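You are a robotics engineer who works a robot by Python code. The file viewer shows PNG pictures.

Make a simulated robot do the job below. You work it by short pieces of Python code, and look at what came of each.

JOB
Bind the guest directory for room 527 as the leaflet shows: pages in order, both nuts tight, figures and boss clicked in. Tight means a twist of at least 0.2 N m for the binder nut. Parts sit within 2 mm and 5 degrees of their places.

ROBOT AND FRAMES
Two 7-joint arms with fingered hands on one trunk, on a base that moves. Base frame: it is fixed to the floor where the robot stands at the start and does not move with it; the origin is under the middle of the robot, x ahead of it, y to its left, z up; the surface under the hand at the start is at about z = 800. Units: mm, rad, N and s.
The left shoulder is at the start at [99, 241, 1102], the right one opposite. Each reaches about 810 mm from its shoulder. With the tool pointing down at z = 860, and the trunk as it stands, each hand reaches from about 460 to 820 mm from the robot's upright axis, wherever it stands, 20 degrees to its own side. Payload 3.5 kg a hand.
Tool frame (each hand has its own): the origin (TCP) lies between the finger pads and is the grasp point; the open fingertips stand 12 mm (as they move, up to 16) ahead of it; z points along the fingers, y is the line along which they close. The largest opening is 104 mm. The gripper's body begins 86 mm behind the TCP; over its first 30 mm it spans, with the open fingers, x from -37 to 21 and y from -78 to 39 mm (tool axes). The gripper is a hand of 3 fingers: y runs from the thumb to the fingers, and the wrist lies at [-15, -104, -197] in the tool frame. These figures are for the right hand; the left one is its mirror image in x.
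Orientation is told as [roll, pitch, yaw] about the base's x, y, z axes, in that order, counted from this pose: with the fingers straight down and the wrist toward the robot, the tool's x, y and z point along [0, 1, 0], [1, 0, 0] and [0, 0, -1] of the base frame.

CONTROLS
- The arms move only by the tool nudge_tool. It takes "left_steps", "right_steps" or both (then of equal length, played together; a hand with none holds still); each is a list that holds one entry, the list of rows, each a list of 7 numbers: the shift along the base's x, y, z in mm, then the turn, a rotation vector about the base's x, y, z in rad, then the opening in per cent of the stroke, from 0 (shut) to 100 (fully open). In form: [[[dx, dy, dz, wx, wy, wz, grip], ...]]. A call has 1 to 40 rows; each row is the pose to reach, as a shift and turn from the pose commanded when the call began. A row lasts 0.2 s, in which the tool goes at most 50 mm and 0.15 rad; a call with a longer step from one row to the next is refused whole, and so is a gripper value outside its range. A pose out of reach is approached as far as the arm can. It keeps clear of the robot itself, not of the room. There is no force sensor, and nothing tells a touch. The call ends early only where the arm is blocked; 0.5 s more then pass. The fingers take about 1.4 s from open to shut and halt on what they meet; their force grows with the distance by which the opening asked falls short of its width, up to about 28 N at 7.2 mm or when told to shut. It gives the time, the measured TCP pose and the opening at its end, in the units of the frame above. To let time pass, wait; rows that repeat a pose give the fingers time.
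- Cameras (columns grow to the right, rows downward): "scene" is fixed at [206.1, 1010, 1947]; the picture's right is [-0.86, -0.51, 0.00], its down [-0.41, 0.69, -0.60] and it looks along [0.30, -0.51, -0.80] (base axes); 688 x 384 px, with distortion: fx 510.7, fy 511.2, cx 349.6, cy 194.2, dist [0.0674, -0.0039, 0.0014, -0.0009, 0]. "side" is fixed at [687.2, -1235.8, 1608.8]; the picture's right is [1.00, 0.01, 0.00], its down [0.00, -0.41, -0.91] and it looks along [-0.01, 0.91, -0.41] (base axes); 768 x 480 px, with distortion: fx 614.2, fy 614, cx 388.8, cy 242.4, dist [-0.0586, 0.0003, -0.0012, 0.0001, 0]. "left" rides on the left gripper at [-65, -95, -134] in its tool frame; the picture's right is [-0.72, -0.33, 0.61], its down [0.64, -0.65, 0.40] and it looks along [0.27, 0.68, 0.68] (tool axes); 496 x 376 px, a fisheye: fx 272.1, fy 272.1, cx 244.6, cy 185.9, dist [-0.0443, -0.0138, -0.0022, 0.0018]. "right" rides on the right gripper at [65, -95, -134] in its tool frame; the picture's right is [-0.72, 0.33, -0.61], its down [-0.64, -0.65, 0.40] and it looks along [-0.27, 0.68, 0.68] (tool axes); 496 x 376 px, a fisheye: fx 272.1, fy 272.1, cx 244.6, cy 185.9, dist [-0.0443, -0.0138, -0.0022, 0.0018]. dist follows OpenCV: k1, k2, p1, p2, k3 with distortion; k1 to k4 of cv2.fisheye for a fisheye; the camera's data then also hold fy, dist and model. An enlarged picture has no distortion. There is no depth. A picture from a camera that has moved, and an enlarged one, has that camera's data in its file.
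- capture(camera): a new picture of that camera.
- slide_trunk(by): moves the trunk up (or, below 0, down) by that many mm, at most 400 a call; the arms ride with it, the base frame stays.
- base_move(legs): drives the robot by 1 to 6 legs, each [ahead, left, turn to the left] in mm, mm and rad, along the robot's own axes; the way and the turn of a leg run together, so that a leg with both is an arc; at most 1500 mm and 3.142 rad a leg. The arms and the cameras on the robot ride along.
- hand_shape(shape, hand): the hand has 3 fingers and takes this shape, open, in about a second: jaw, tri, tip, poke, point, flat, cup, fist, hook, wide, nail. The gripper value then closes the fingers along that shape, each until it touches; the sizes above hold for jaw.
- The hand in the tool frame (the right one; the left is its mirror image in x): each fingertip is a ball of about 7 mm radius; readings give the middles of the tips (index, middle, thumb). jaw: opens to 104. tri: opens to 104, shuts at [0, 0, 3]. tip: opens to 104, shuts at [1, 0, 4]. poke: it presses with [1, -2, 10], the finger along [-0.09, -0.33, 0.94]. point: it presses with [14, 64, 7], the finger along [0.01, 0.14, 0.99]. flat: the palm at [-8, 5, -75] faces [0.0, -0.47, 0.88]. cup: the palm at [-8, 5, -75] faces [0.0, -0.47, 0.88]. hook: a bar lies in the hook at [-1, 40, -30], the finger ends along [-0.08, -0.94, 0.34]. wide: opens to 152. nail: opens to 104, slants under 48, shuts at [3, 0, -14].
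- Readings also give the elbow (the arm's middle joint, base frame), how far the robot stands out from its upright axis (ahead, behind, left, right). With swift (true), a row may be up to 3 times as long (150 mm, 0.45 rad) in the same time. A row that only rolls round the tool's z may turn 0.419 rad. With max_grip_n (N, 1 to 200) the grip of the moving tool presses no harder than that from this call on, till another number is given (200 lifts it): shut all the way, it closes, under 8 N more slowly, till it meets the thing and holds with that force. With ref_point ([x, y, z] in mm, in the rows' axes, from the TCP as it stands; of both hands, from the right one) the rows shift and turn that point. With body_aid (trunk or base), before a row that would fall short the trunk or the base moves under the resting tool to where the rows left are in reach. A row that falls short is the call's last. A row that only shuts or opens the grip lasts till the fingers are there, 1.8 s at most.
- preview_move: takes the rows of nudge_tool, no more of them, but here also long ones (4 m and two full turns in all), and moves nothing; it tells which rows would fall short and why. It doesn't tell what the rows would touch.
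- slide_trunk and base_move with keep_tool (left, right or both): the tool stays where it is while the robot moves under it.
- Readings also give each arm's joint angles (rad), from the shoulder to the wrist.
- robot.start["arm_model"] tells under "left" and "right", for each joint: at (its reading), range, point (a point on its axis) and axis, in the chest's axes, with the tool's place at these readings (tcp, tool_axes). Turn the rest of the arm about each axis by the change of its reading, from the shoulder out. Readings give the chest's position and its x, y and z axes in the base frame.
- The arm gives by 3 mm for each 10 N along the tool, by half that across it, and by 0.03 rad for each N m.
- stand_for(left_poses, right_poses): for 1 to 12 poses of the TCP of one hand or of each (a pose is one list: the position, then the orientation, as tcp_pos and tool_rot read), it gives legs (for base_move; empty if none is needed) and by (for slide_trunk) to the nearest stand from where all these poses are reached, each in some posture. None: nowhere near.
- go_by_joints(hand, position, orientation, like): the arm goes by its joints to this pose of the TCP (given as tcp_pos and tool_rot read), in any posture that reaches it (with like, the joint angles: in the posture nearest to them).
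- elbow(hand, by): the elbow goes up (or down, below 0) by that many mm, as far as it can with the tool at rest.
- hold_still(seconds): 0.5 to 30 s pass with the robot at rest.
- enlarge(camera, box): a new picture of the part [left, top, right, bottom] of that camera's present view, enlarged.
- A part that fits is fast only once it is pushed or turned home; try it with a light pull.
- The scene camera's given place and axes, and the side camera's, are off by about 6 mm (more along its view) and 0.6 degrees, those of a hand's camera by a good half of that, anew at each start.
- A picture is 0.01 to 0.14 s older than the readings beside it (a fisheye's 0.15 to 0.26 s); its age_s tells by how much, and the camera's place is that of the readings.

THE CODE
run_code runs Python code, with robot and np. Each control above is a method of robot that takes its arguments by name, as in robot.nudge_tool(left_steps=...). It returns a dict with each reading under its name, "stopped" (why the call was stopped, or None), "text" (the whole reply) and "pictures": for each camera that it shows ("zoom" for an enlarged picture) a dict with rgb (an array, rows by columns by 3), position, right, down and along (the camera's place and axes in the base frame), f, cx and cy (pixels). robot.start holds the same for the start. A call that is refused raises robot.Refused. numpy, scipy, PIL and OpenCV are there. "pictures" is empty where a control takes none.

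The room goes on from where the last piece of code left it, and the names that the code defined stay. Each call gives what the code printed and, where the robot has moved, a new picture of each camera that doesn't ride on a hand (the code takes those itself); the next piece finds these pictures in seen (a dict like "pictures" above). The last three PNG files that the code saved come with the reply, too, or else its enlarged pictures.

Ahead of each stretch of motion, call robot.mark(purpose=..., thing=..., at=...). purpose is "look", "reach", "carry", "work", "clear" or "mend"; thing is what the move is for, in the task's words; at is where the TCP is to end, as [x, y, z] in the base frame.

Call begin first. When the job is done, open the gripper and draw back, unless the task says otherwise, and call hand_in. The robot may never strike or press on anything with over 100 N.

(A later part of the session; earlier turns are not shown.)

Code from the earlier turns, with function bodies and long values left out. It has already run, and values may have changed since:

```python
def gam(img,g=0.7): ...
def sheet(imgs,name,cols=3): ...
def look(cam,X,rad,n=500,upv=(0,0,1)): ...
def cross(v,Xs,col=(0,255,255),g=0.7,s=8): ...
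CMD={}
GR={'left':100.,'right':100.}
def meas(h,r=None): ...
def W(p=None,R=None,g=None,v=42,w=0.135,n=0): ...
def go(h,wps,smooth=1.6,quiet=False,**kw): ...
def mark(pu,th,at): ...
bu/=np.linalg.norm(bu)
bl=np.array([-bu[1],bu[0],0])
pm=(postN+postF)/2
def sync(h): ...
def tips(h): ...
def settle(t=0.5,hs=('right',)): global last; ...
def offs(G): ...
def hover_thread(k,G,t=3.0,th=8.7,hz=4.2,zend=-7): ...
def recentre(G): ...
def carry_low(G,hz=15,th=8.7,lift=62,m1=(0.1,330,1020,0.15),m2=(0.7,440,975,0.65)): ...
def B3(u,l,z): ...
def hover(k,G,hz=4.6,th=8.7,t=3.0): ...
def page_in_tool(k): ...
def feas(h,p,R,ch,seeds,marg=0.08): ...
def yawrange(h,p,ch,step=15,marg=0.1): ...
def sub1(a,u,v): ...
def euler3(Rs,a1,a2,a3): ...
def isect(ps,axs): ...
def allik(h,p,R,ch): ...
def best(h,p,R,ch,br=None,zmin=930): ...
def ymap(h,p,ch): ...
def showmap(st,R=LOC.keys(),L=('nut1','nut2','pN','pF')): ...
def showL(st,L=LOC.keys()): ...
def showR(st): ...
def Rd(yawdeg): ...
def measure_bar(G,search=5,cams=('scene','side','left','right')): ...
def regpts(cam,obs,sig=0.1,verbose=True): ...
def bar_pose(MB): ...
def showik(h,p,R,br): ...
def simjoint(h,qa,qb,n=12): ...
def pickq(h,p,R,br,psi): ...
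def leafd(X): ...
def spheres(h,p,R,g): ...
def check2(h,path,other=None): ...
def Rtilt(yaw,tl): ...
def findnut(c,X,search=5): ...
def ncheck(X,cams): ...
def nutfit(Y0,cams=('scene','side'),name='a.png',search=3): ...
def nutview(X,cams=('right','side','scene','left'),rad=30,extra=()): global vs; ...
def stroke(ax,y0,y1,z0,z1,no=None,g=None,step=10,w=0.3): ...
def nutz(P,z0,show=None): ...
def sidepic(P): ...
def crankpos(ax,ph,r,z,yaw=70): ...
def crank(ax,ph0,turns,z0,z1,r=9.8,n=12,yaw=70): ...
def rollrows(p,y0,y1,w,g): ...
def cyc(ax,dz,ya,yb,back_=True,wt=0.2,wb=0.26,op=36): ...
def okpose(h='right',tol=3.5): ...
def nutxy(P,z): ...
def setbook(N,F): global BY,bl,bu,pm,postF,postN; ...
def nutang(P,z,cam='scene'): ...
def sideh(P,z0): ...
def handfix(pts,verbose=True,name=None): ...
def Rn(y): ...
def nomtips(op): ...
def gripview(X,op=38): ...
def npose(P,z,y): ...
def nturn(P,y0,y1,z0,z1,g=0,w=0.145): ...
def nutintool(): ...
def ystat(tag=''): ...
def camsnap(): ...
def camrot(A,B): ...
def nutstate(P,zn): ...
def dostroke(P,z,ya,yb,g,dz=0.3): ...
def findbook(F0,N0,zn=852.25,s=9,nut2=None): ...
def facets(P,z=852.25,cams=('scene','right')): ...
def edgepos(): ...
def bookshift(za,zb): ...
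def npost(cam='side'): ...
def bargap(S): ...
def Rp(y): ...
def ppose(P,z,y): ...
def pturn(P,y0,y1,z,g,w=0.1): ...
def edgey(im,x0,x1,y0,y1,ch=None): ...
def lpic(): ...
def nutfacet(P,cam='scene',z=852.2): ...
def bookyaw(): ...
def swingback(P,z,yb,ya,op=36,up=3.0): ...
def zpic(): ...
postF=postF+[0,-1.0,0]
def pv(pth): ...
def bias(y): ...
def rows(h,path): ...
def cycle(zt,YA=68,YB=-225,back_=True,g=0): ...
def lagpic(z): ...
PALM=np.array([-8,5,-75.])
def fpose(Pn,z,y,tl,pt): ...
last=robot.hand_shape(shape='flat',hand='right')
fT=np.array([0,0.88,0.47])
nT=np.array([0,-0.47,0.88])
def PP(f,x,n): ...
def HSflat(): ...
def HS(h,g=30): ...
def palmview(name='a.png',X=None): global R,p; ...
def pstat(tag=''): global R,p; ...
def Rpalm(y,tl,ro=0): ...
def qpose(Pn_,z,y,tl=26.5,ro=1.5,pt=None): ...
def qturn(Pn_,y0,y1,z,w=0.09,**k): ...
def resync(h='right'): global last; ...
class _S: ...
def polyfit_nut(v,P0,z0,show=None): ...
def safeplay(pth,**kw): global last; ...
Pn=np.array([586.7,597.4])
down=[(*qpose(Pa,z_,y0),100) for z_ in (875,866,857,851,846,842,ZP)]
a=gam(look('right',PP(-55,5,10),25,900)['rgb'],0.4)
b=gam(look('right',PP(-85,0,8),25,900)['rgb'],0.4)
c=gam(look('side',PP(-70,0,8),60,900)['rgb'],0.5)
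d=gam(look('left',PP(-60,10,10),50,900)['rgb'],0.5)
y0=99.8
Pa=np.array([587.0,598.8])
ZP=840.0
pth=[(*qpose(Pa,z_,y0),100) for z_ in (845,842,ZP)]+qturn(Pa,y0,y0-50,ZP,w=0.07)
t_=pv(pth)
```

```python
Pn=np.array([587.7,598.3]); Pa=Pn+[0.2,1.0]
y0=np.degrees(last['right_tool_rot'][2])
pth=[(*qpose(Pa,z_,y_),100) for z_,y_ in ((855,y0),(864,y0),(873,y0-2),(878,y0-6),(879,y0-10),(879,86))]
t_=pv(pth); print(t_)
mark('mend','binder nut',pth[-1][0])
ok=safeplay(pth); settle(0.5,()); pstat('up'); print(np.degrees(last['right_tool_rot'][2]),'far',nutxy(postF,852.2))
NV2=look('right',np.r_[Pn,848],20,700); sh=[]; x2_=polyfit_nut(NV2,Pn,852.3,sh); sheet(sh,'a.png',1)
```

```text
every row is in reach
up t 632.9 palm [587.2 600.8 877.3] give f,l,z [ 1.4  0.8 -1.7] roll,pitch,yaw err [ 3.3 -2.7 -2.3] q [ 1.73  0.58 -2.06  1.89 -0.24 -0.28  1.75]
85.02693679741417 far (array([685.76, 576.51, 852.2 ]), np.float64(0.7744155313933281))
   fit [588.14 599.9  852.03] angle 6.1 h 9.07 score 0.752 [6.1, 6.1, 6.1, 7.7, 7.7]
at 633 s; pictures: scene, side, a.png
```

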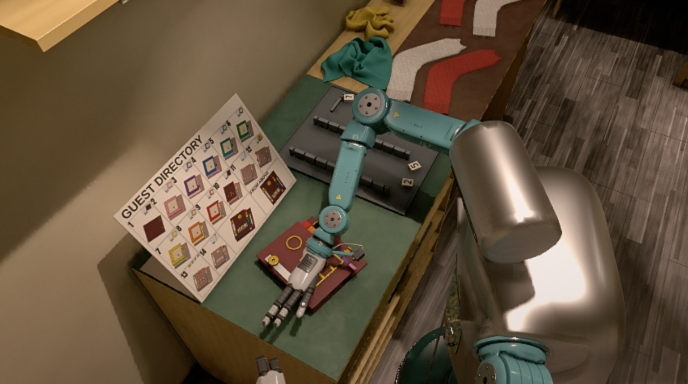

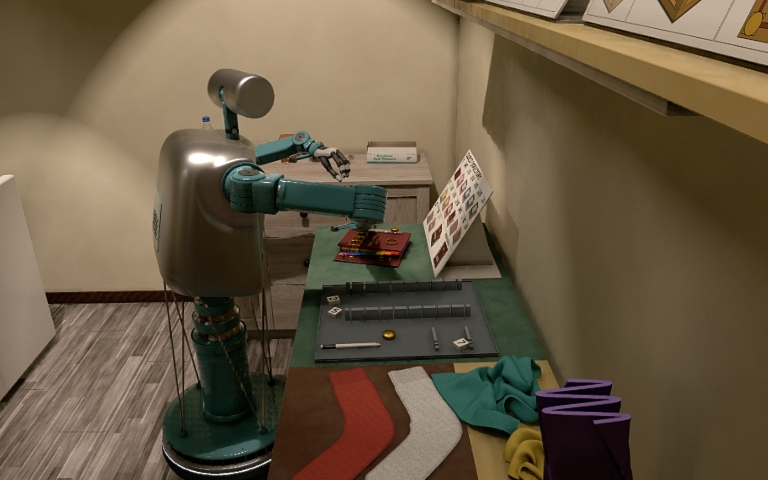

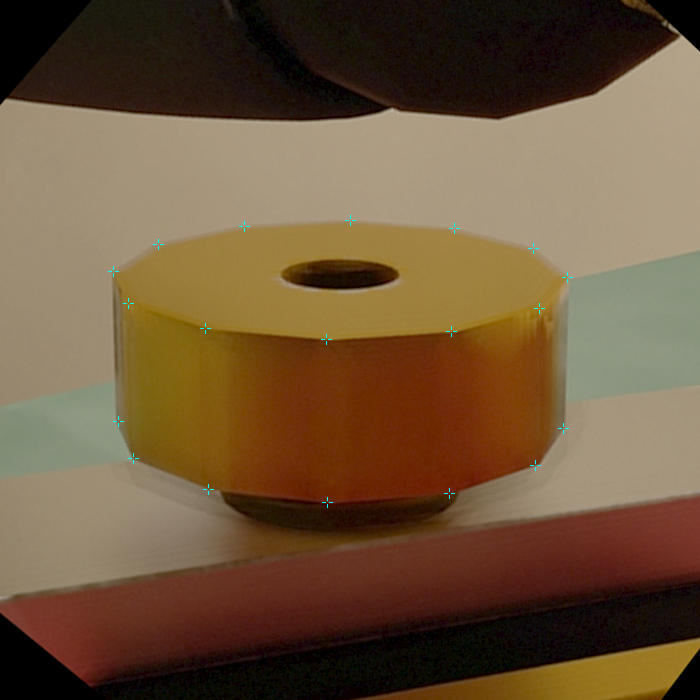

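```python
Pn=np.array([587.8,598.4]); Pa=Pn+[0.9,0.0]; y0=86; ZP=841.0
pth=[(*qpose(Pa,z_,y0),100) for z_ in (874,865,857,851,846,843,ZP)]+qturn(Pa,y0,y0-48,ZP,w=0.08)
t_=pv(pth); print(t_,len(pth))
if 'every' in t_:
    mark('work','binder nut',pth[-1][0])
    ok=safeplay(pth); pstat('tw'); print(np.degrees(last['right_tool_rot'][2]),last['right_fingertips'][2],'far',nutxy(postF+[1,1,0],852.2))
    palmview()
```

```text
every row is in reach 19
STOPPED: stopped in row 9 (right hand): the arm was blocked; the commanded pose is now the measured one
tw t 635.2 palm [589.1 599.5 850.3] give f,l,z [0. 0. 0.] roll,pitch,yaw err [0. 0. 0.] q [ 1.61  0.58 -2.01  1.84 -0.3  -0.27  1.71]
85.02693679741417 [39.8, 56.9, -47.4] far (array([686.66, 577.45, 852.2 ]), np.float64(0.7711991709915348))
at 635 s; pictures: scene, side, a.png
```

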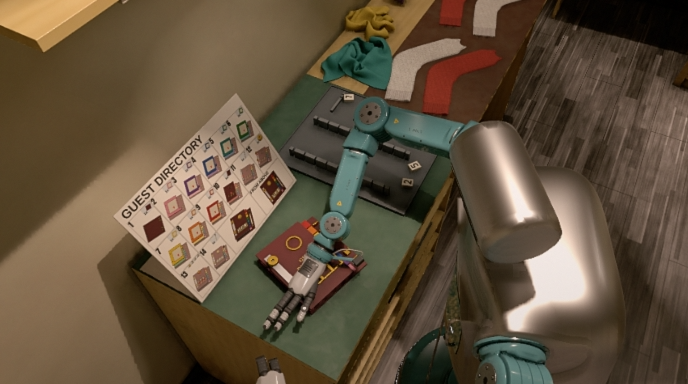

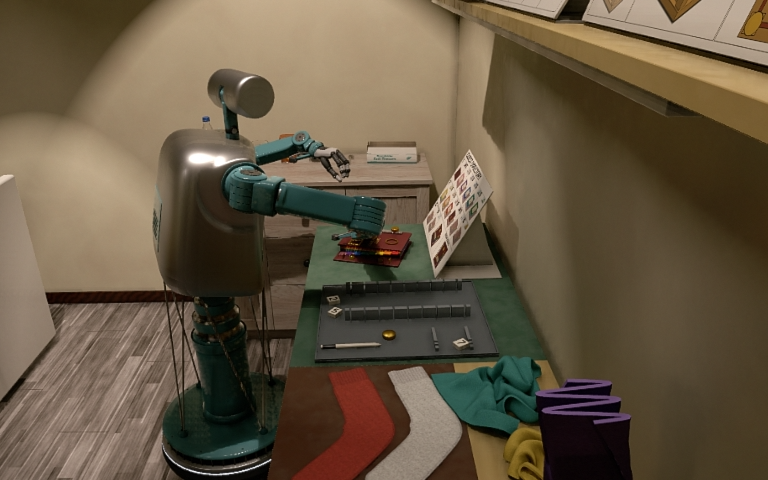

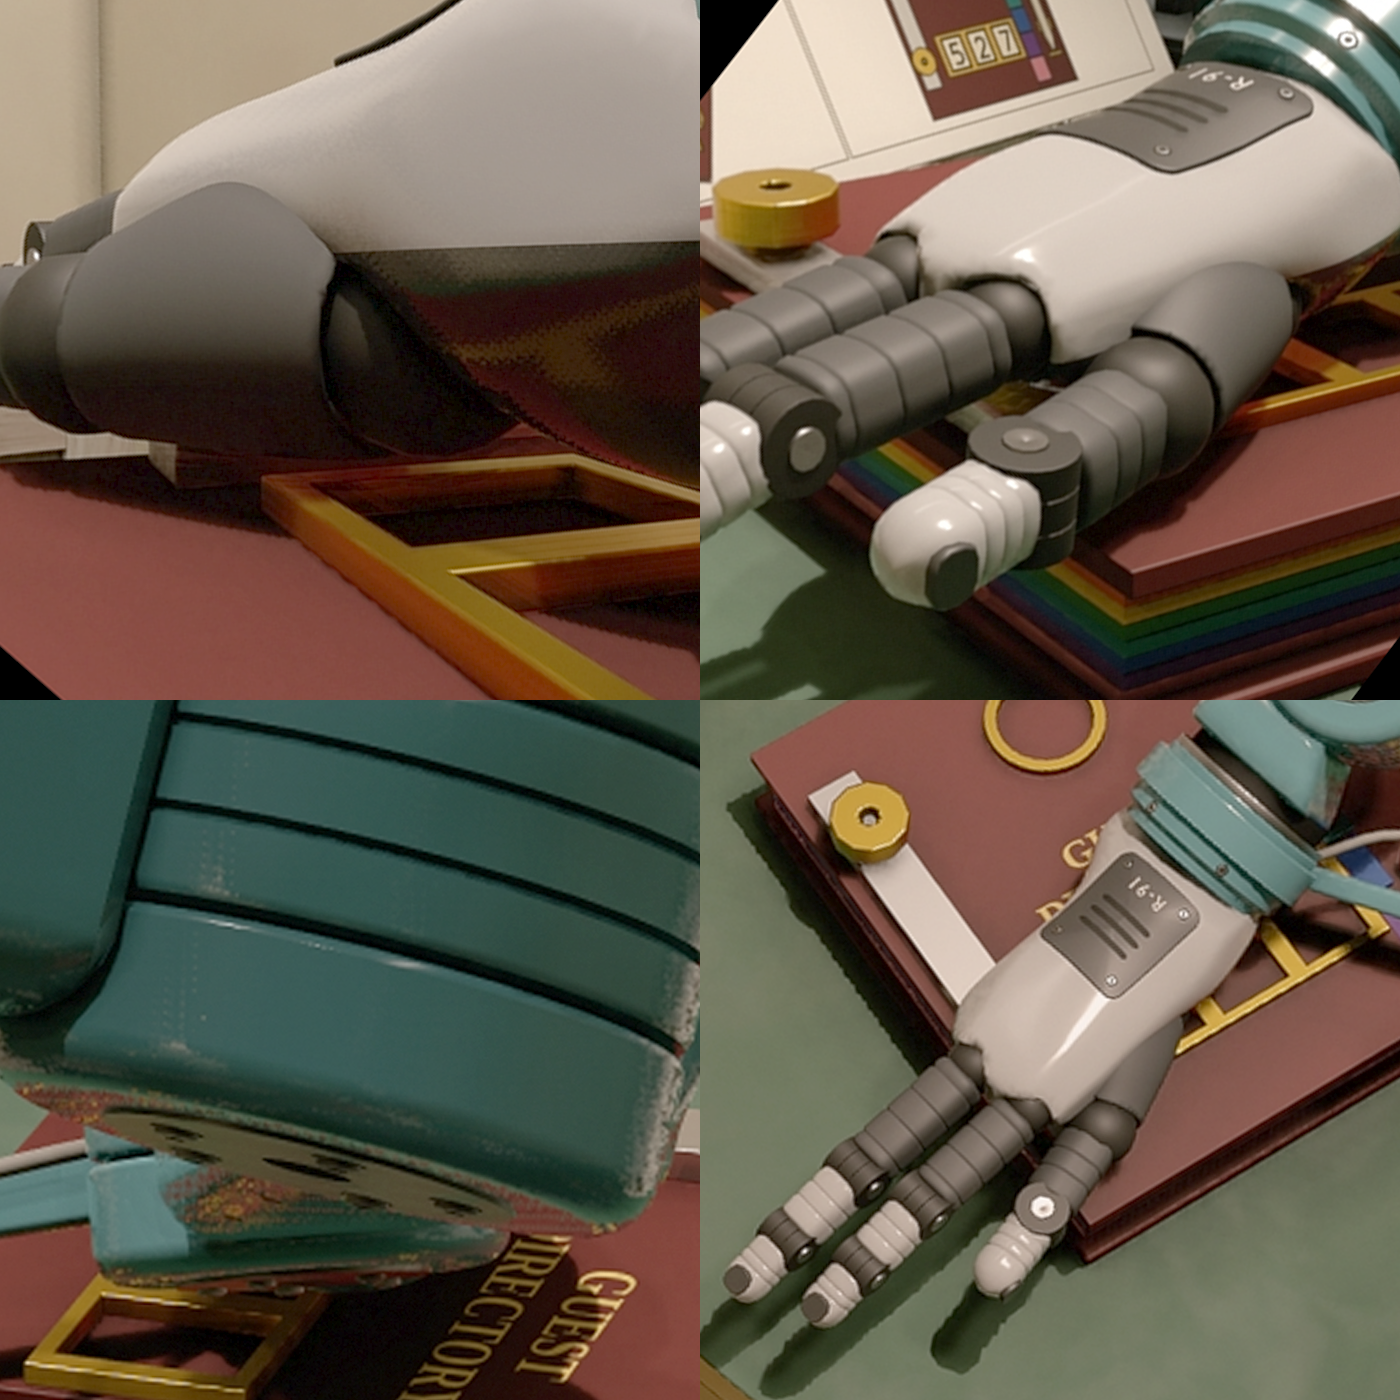

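```python
y0=85.7; Pa=np.array([588.8,599.2]); ZP=844.0
mark('work','binder nut',qpose(Pa,ZP,y0-48)[0])
ok=safeplay([(*qpose(Pa,z_,y0),100) for z_ in (848,845.5,ZP)]); pstat('down')
if ok:
    ok=safeplay(qturn(Pa,y0,y0-24,ZP,w=0.07)); pstat('tw'); print(np.degrees(last['right_tool_rot'][2]),last['right_fingertips'][2],'far',nutxy(postF+[2,2,0],852.2))
palmview()
```

```text
STOPPED: stopped in row 3 (right hand): the arm was blocked; the commanded pose is now the measured one
down t 636.3 palm [589.3 598.9 849.3] give f,l,z [0. 0. 0.] roll,pitch,yaw err [0. 0. 0.] q [ 1.63  0.58 -2.02  1.83 -0.29 -0.25  1.71]
at 636 s; pictures: scene, side, a.png
```

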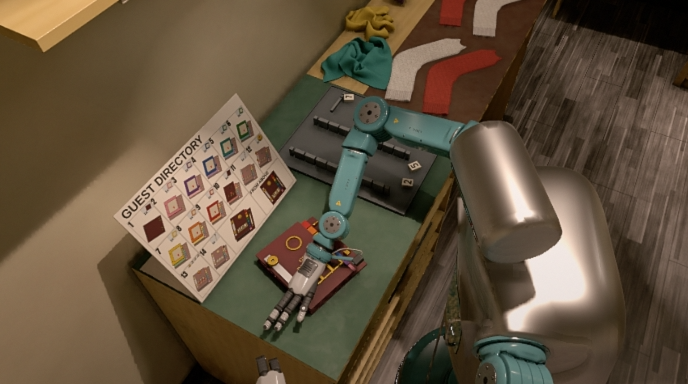

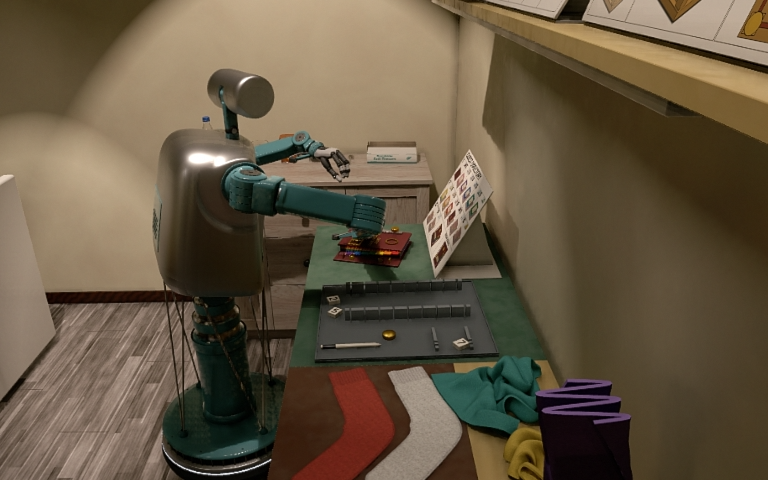

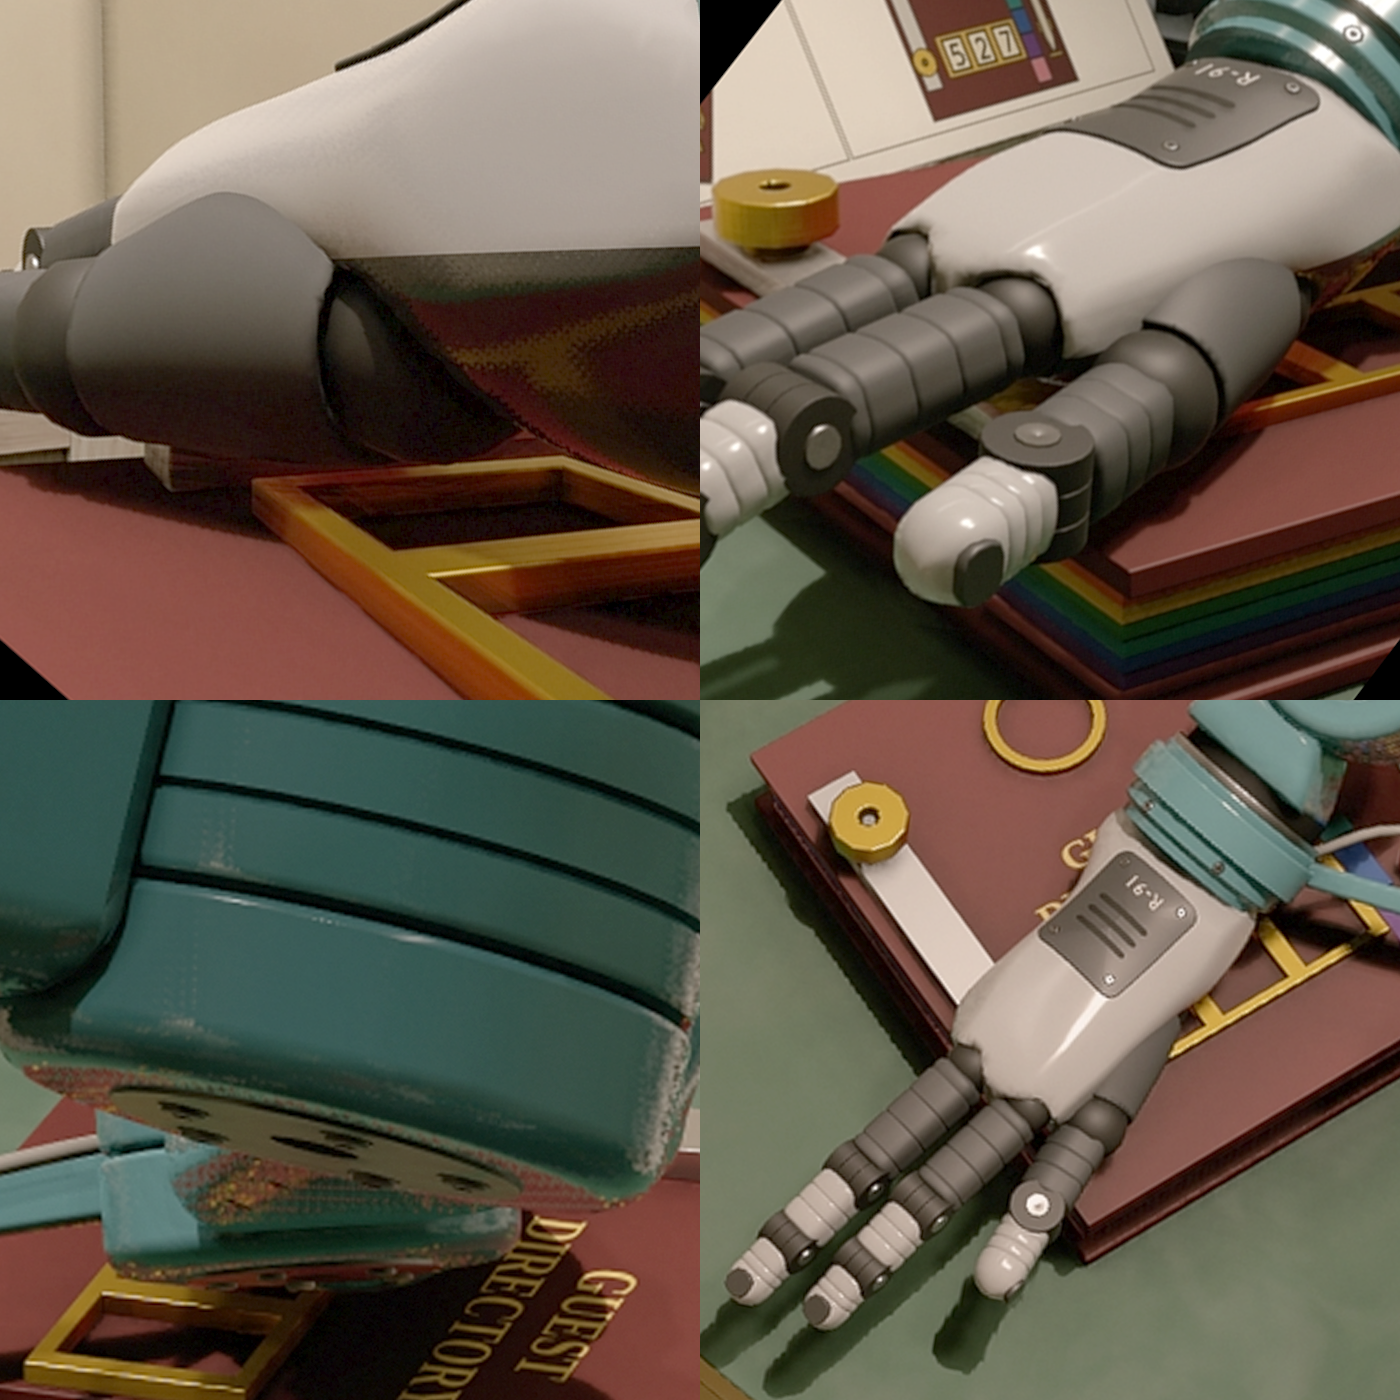

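```python
Pn=np.array([588.7,599.3]); Pa=Pn.copy()
y0=85.7; K=dict(tl=25,ro=2)
pth=[(*qpose(Pa,z_,y0),100) for z_ in (856,866)]+[(*qpose(Pa,z_,y_,**K),100) for z_,y_ in ((874,82),(878,74),(879,66),(879,58),(879,50),(879,45))]
full=pth+[(*qpose(Pa,z_,45,**K),100) for z_ in (865,850,842)]+qturn(Pa,45,8,842,**K)
t_=pv(full); print(t_); check2('right',full,other=[(*CMD['left'],14)])
if 'every' in t_:
    mark('mend','binder nut',pth[-1][0])
    ok=safeplay(pth); settle(0.5,()); pstat('up'); print(np.degrees(last['right_tool_rot'][2]),'far',nutxy(postF+[2,2,0],852.2))
    NV3=look('right',np.r_[Pn,848],20,700); sh=[]; x3_=polyfit_nut(NV3,Pn,852.3,sh); sheet(sh,'a.png',1); palmview('b.png')
```

```text
every row is in reach
leaflet   179  183  179  165  152  139  128  122  115  110  108  104   98   93   88   85   82   80   80
zmin      843  853  858  862  863  863  863  863  849  834  826  826  826  826  826  826  826  826  826
other     140  133  133  139  142  146  151  155  162  170  175  178  182  187  187  175  164  153  146
ikerr       0    0    0    0    0    0    0    0    0    0    0    0    0    0    0    0    0    0    0
marg       55   54   51   53   49   47   46   47   49   53   54   55   56   55   46   38   30   23   19
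q end [ 1.03  0.15 -1.45  1.76 -0.27 -1.82  1.62] elbow [527. 302. 895.]
up t 639.6 palm [589.3 601.  879.8] give f,l,z [1.7 0.8 0.8] roll,pitch,yaw err [3.2 4.  6.3] q [ 1.68  0.39 -2.02  2.04  0.07 -1.22  1.87]
44.34693334312572 far (array([686.92, 577.51, 852.2 ]), np.float64(0.7679309946579116))
   fit [589.1  600.67 853.09] angle 6.8 h 8.98 score 0.808 [6.8, 6.8, 6.8, 8.8, 6.8]
at 640 s; pictures: scene, side, a.png, b.png
```

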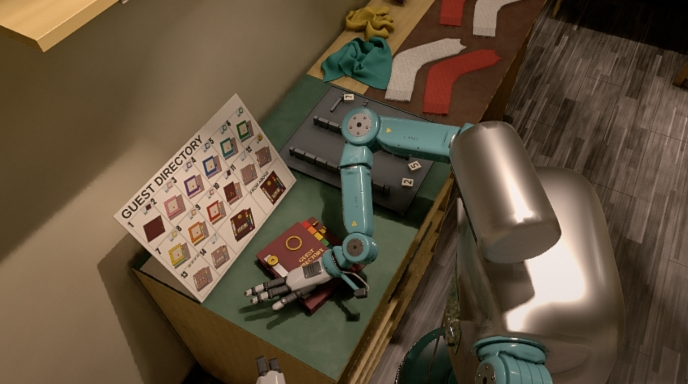

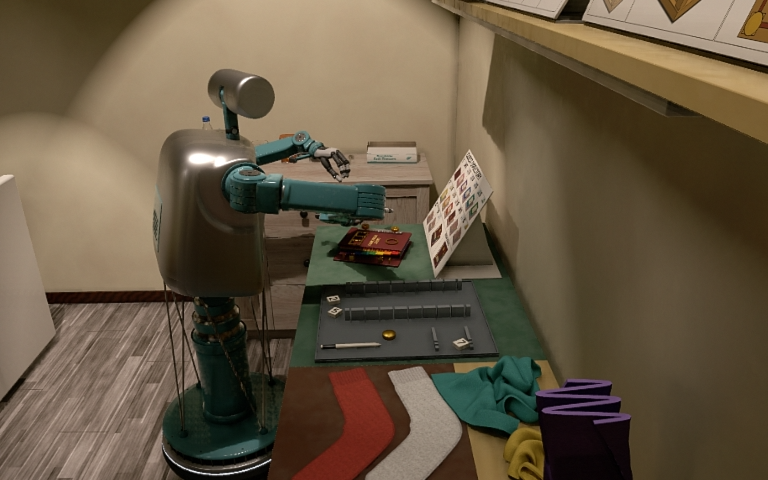

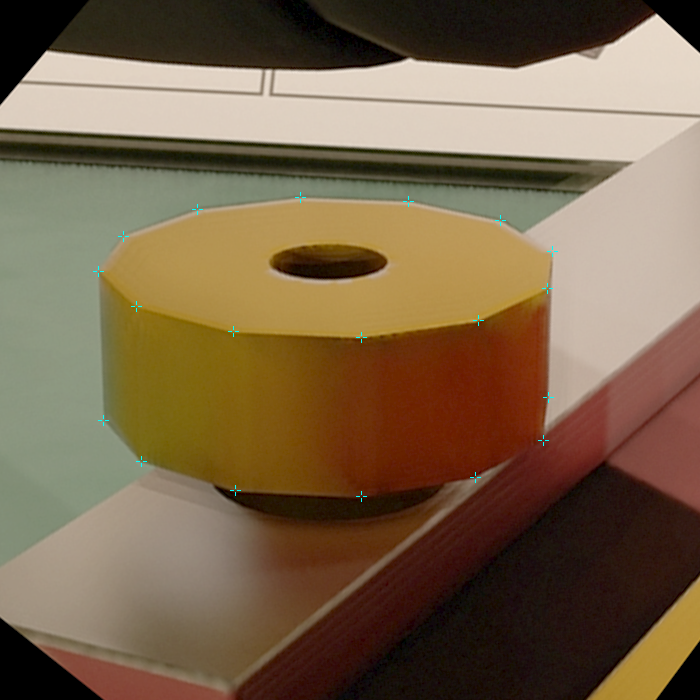

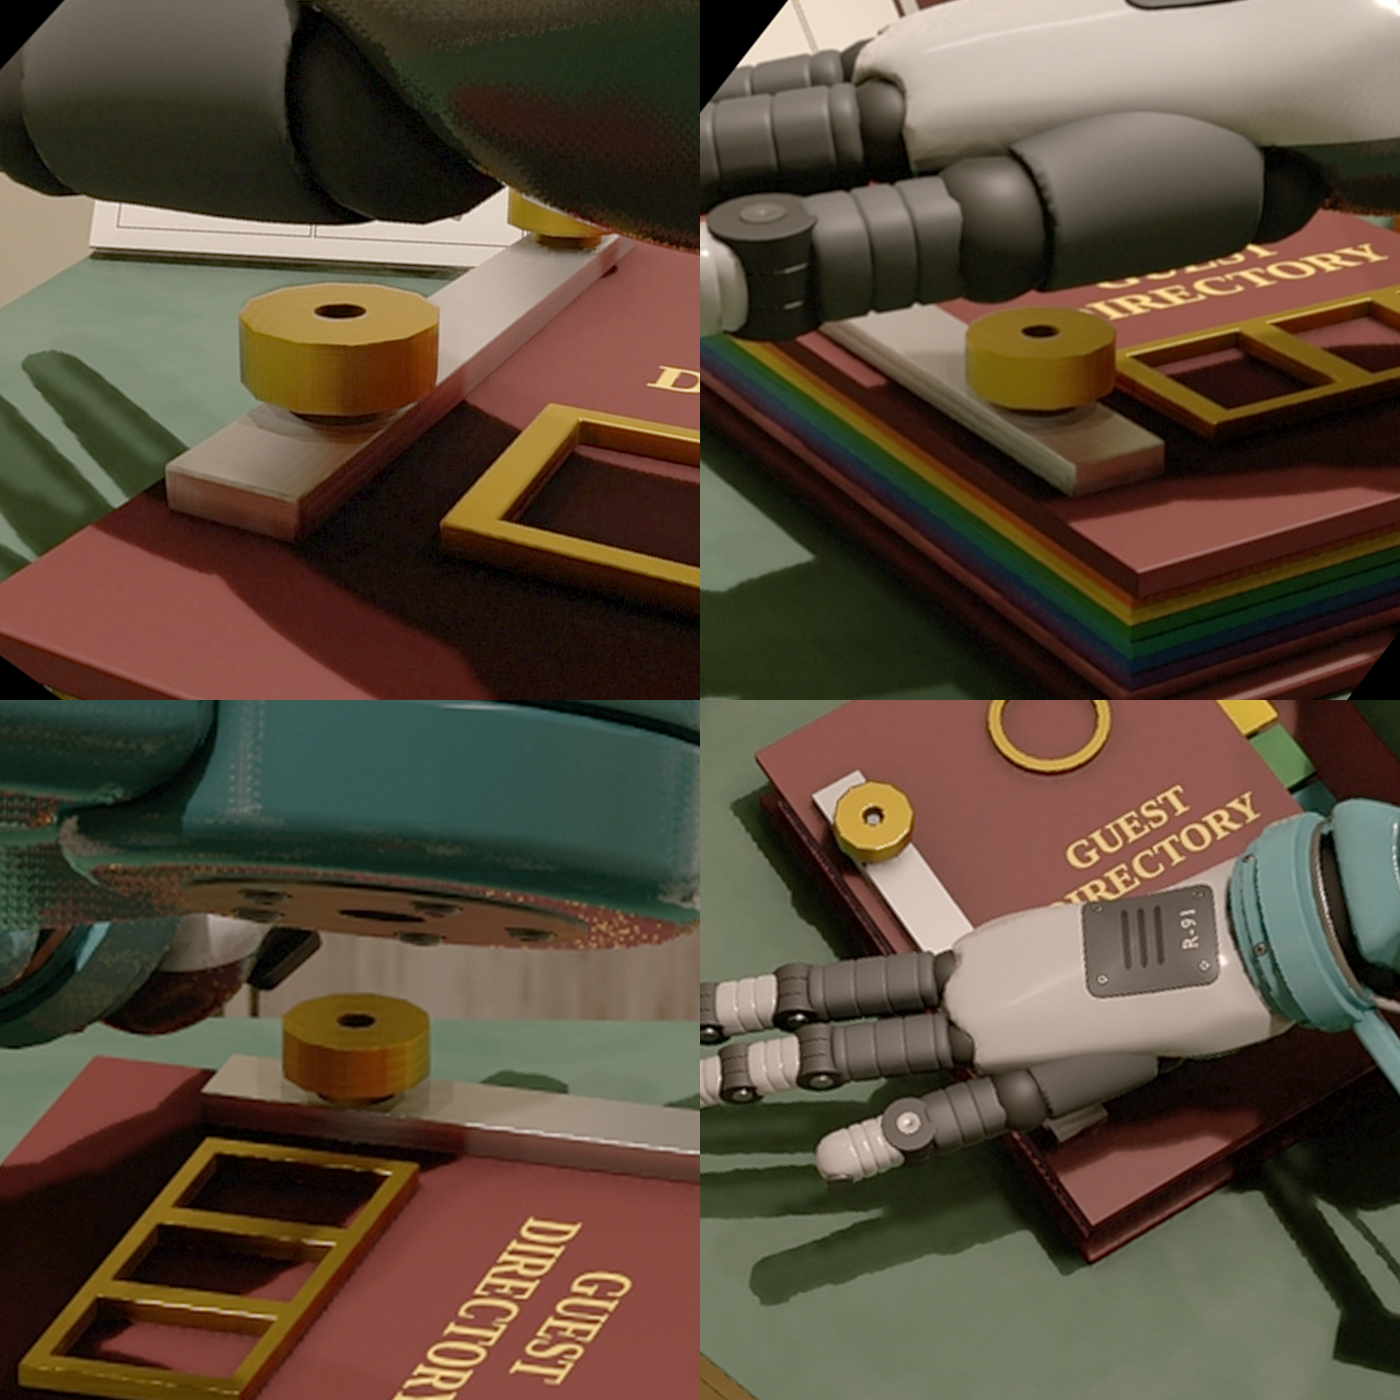

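```python
Pn=np.array([588.9,599.4]); Pa=np.array([588.6,599.0]); K=dict(tl=24,ro=4); ZP=842.0
mark('work','binder nut',qpose(Pa,ZP,8,**K)[0])
ok=safeplay([(*qpose(Pa,z_,45,**K),100) for z_ in (873,864,856,851,847,844,ZP)]); pstat('down'); print(last['right_fingertips'][2],'far',nutxy(postF+[2,2,0],852.2))
if ok:
    ok=safeplay(qturn(Pa,45,20,ZP,w=0.07,**K)); pstat('tw'); print(np.degrees(last['right_tool_rot'][2]),last['right_fingertips'][2],'far',nutxy(postF+[2,2,0],852.2))
palmview()
```

```text
down t 641.3 palm [590.  600.2 848.9] give f,l,z [ 1.8 -0.2  6.9] roll,pitch,yaw err [-1.4 -4.2  7.1] q [ 1.6   0.39 -2.04  1.97 -0.   -1.17  1.91]
[39.5, 57.0, -47.4] far (array([686.86, 577.59, 852.2 ]), np.float64(0.7702548265106293))
tw t 643.3 palm [589.2 601.9 849.2] give f,l,z [1.5 2.5 7.2] roll,pitch,yaw err [-10.4   0.1   3.4] q [ 1.48  0.21 -1.9   1.87  0.13 -1.64  2.  ]
18.67842412126484 [39.8, 56.1, -47.6] far (array([686.89, 577.57, 852.2 ]), np.float64(0.7696825051383347))
at 643 s; pictures: scene, side, a.png
```

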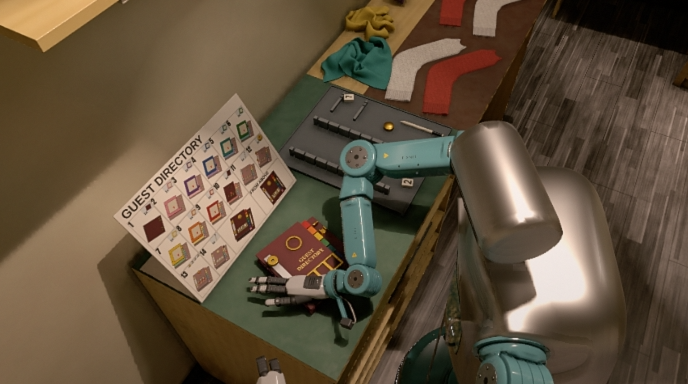

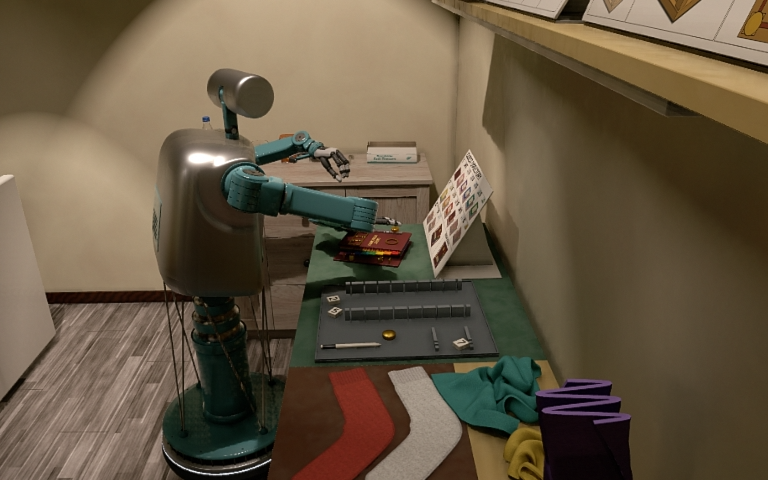

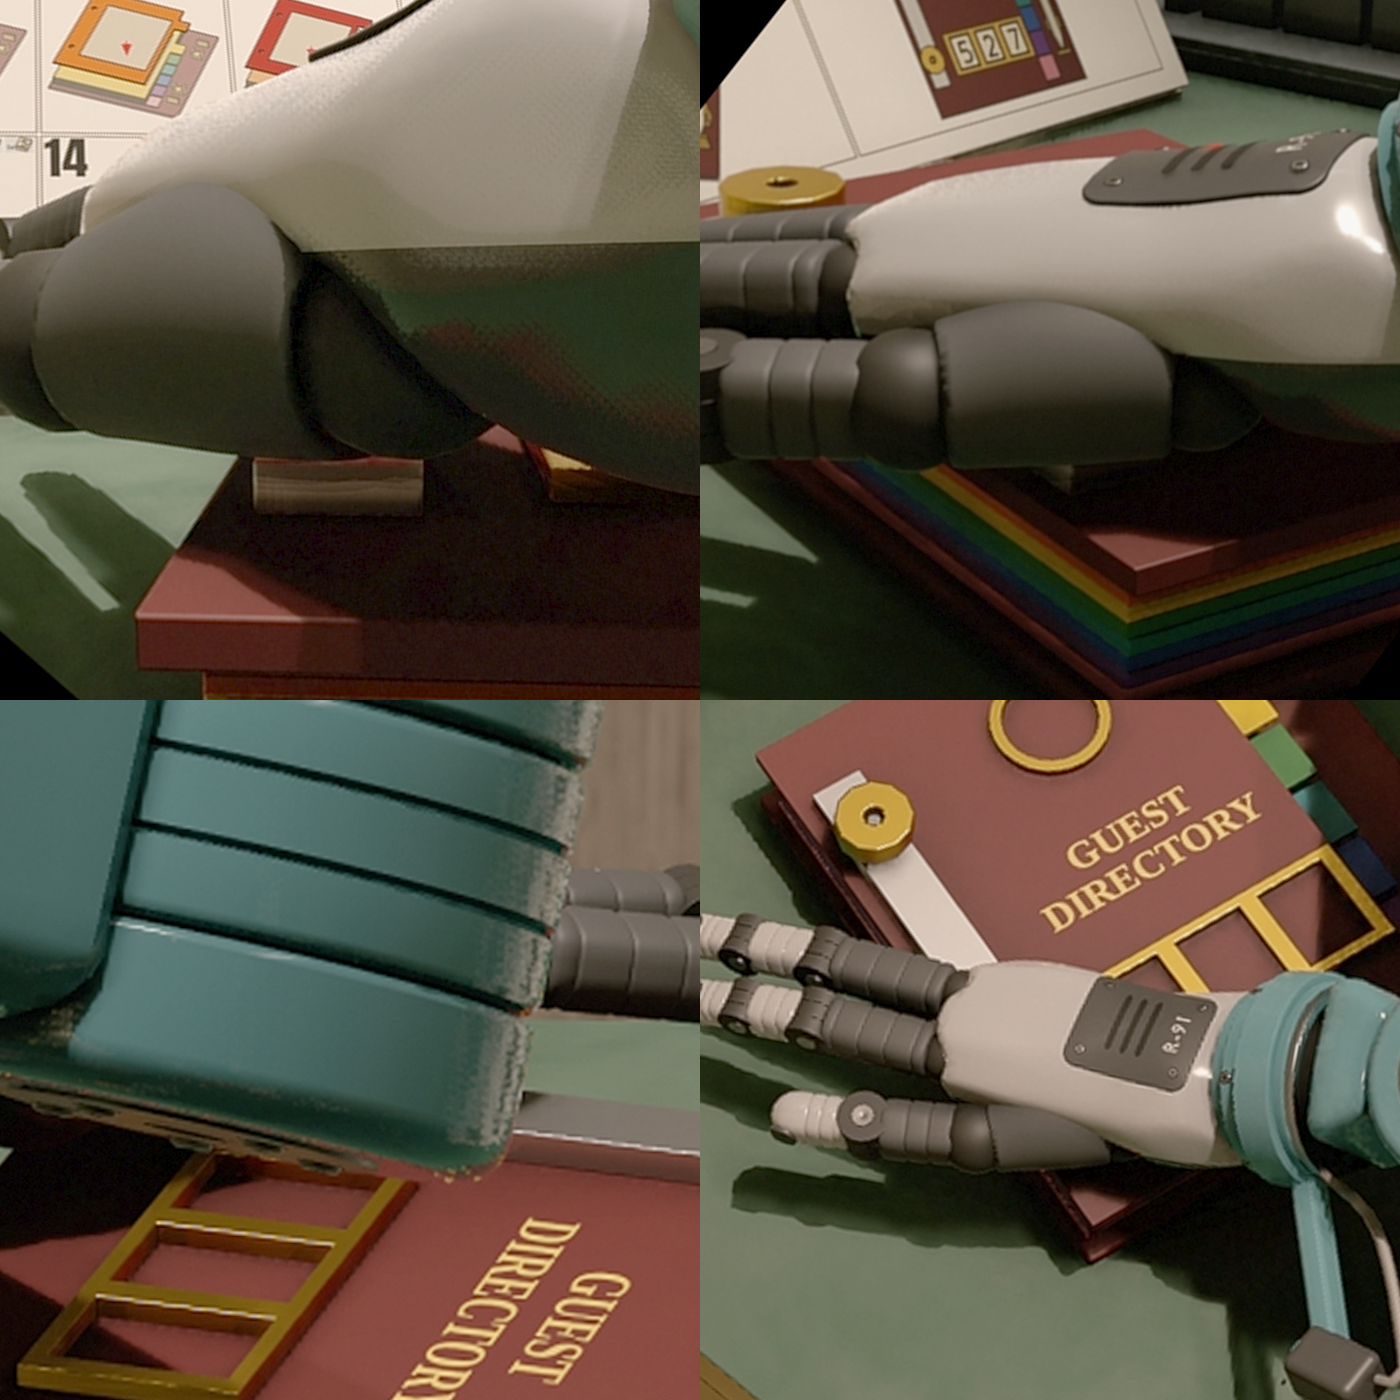

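```python
def liftback(Pa,y0,y1,K,zh=878):
    pth=[(*qpose(Pa,z_,y0,**K),100) for z_ in (850,859)]; n=int(np.ceil(abs(y1-y0)/7.5))
    for i in range(1,n+1): pth.append((*qpose(Pa,min(zh,859+9*i),y0+(y1-y0)*i/n,**K),100))
    if 859+9*n<zh: pth.append((*qpose(Pa,zh,y1,**K),100))
    ok=safeplay(pth); settle(0.5,()); pstat('up'); return ok
def readnut(Pn,name='a.png'):
    V=look('right',np.r_[Pn,848],20,700); sh=[]; x=polyfit_nut(V,Pn,852.3,sh); sheet(sh,name,1); return x,V
mark('work','binder nut',qpose(Pa,878,48,**K)[0])
liftback(Pa,20,48,K); x4_,NV4=readnut(Pn)
```

```text
up t 645.4 palm [588.8 598.9 876.8] give f,l,z [ 0.  -0.2 -1.2] roll,pitch,yaw err [ 0.5 -0.2 -2.5] q [ 1.65  0.43 -1.99  2.04  0.05 -1.14  1.84]
   fit [589.18 600.31 852.49] angle 6.2 h 9.00 score 0.812 [6.2, 6.2, 6.2, 6.2, 6.2]
at 645 s; pictures: scene, side, a.png
```

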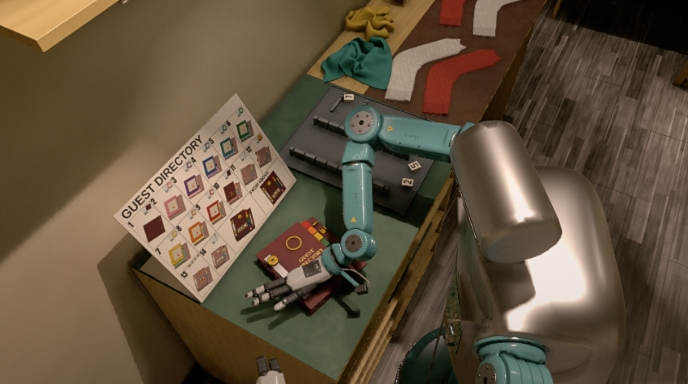

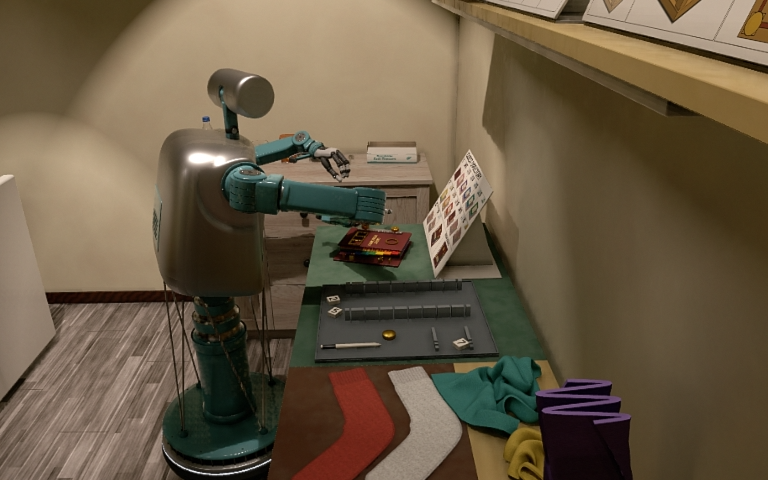

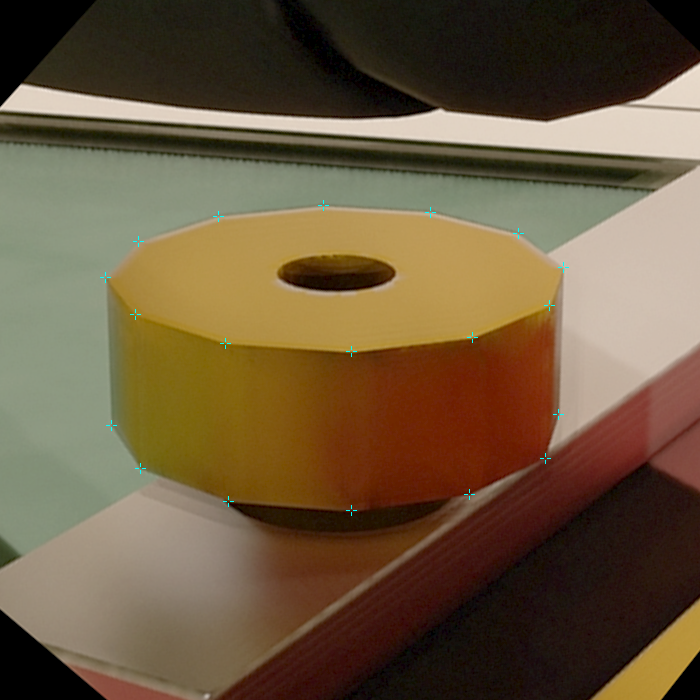

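```python
K=dict(tl=24,ro=0)
ph,Rh=qpose(Pa,940,35,**K)
mark('mend','binder nut',ph)
go('right',[W(ph,Rh,100,v=25)],smooth=1.0,quiet=True)
last=robot.hand_shape(shape='fist',hand='right'); settle(0.6)
p,R=meas('right')
for t in last['right_fingertips']: t=np.array(t)-PALM; print('f,x,n',(t@fT).round(1),t[0].round(1),(t@nT).round(1))
C=PP(0,0,20); pts=[PP(f,0,n) for f in (-20,0,20,40) for n in (0,20,40)]+list(tips('right'))
sheet([cross(look(c,C,75,800),pts,g=0.6,s=4) for c in ('side','left','scene','right')],'a.png',2)
```

```text
right t=648.2 tcp [608.9 621.1 869.5] err [ 1.2  -1.04  0.26] rot err mrad [0.18 6.1  6.75] w 96.1 
   q [ 1.75  0.35 -1.87  2.11  0.3  -1.48  1.81] elbow [616.5, 275.7, 1080.9] tips [[6.6, -5.1, -58.4], [-10.8, -7.2, -58.6], [19.7, 18.0, -18.7]] stopped None
f,x,n -1.1 14.6 19.4
f,x,n -3.0 -2.8 20.2
f,x,n 37.9 27.7 43.4
at 648 s; pictures: scene, side, a.png
```

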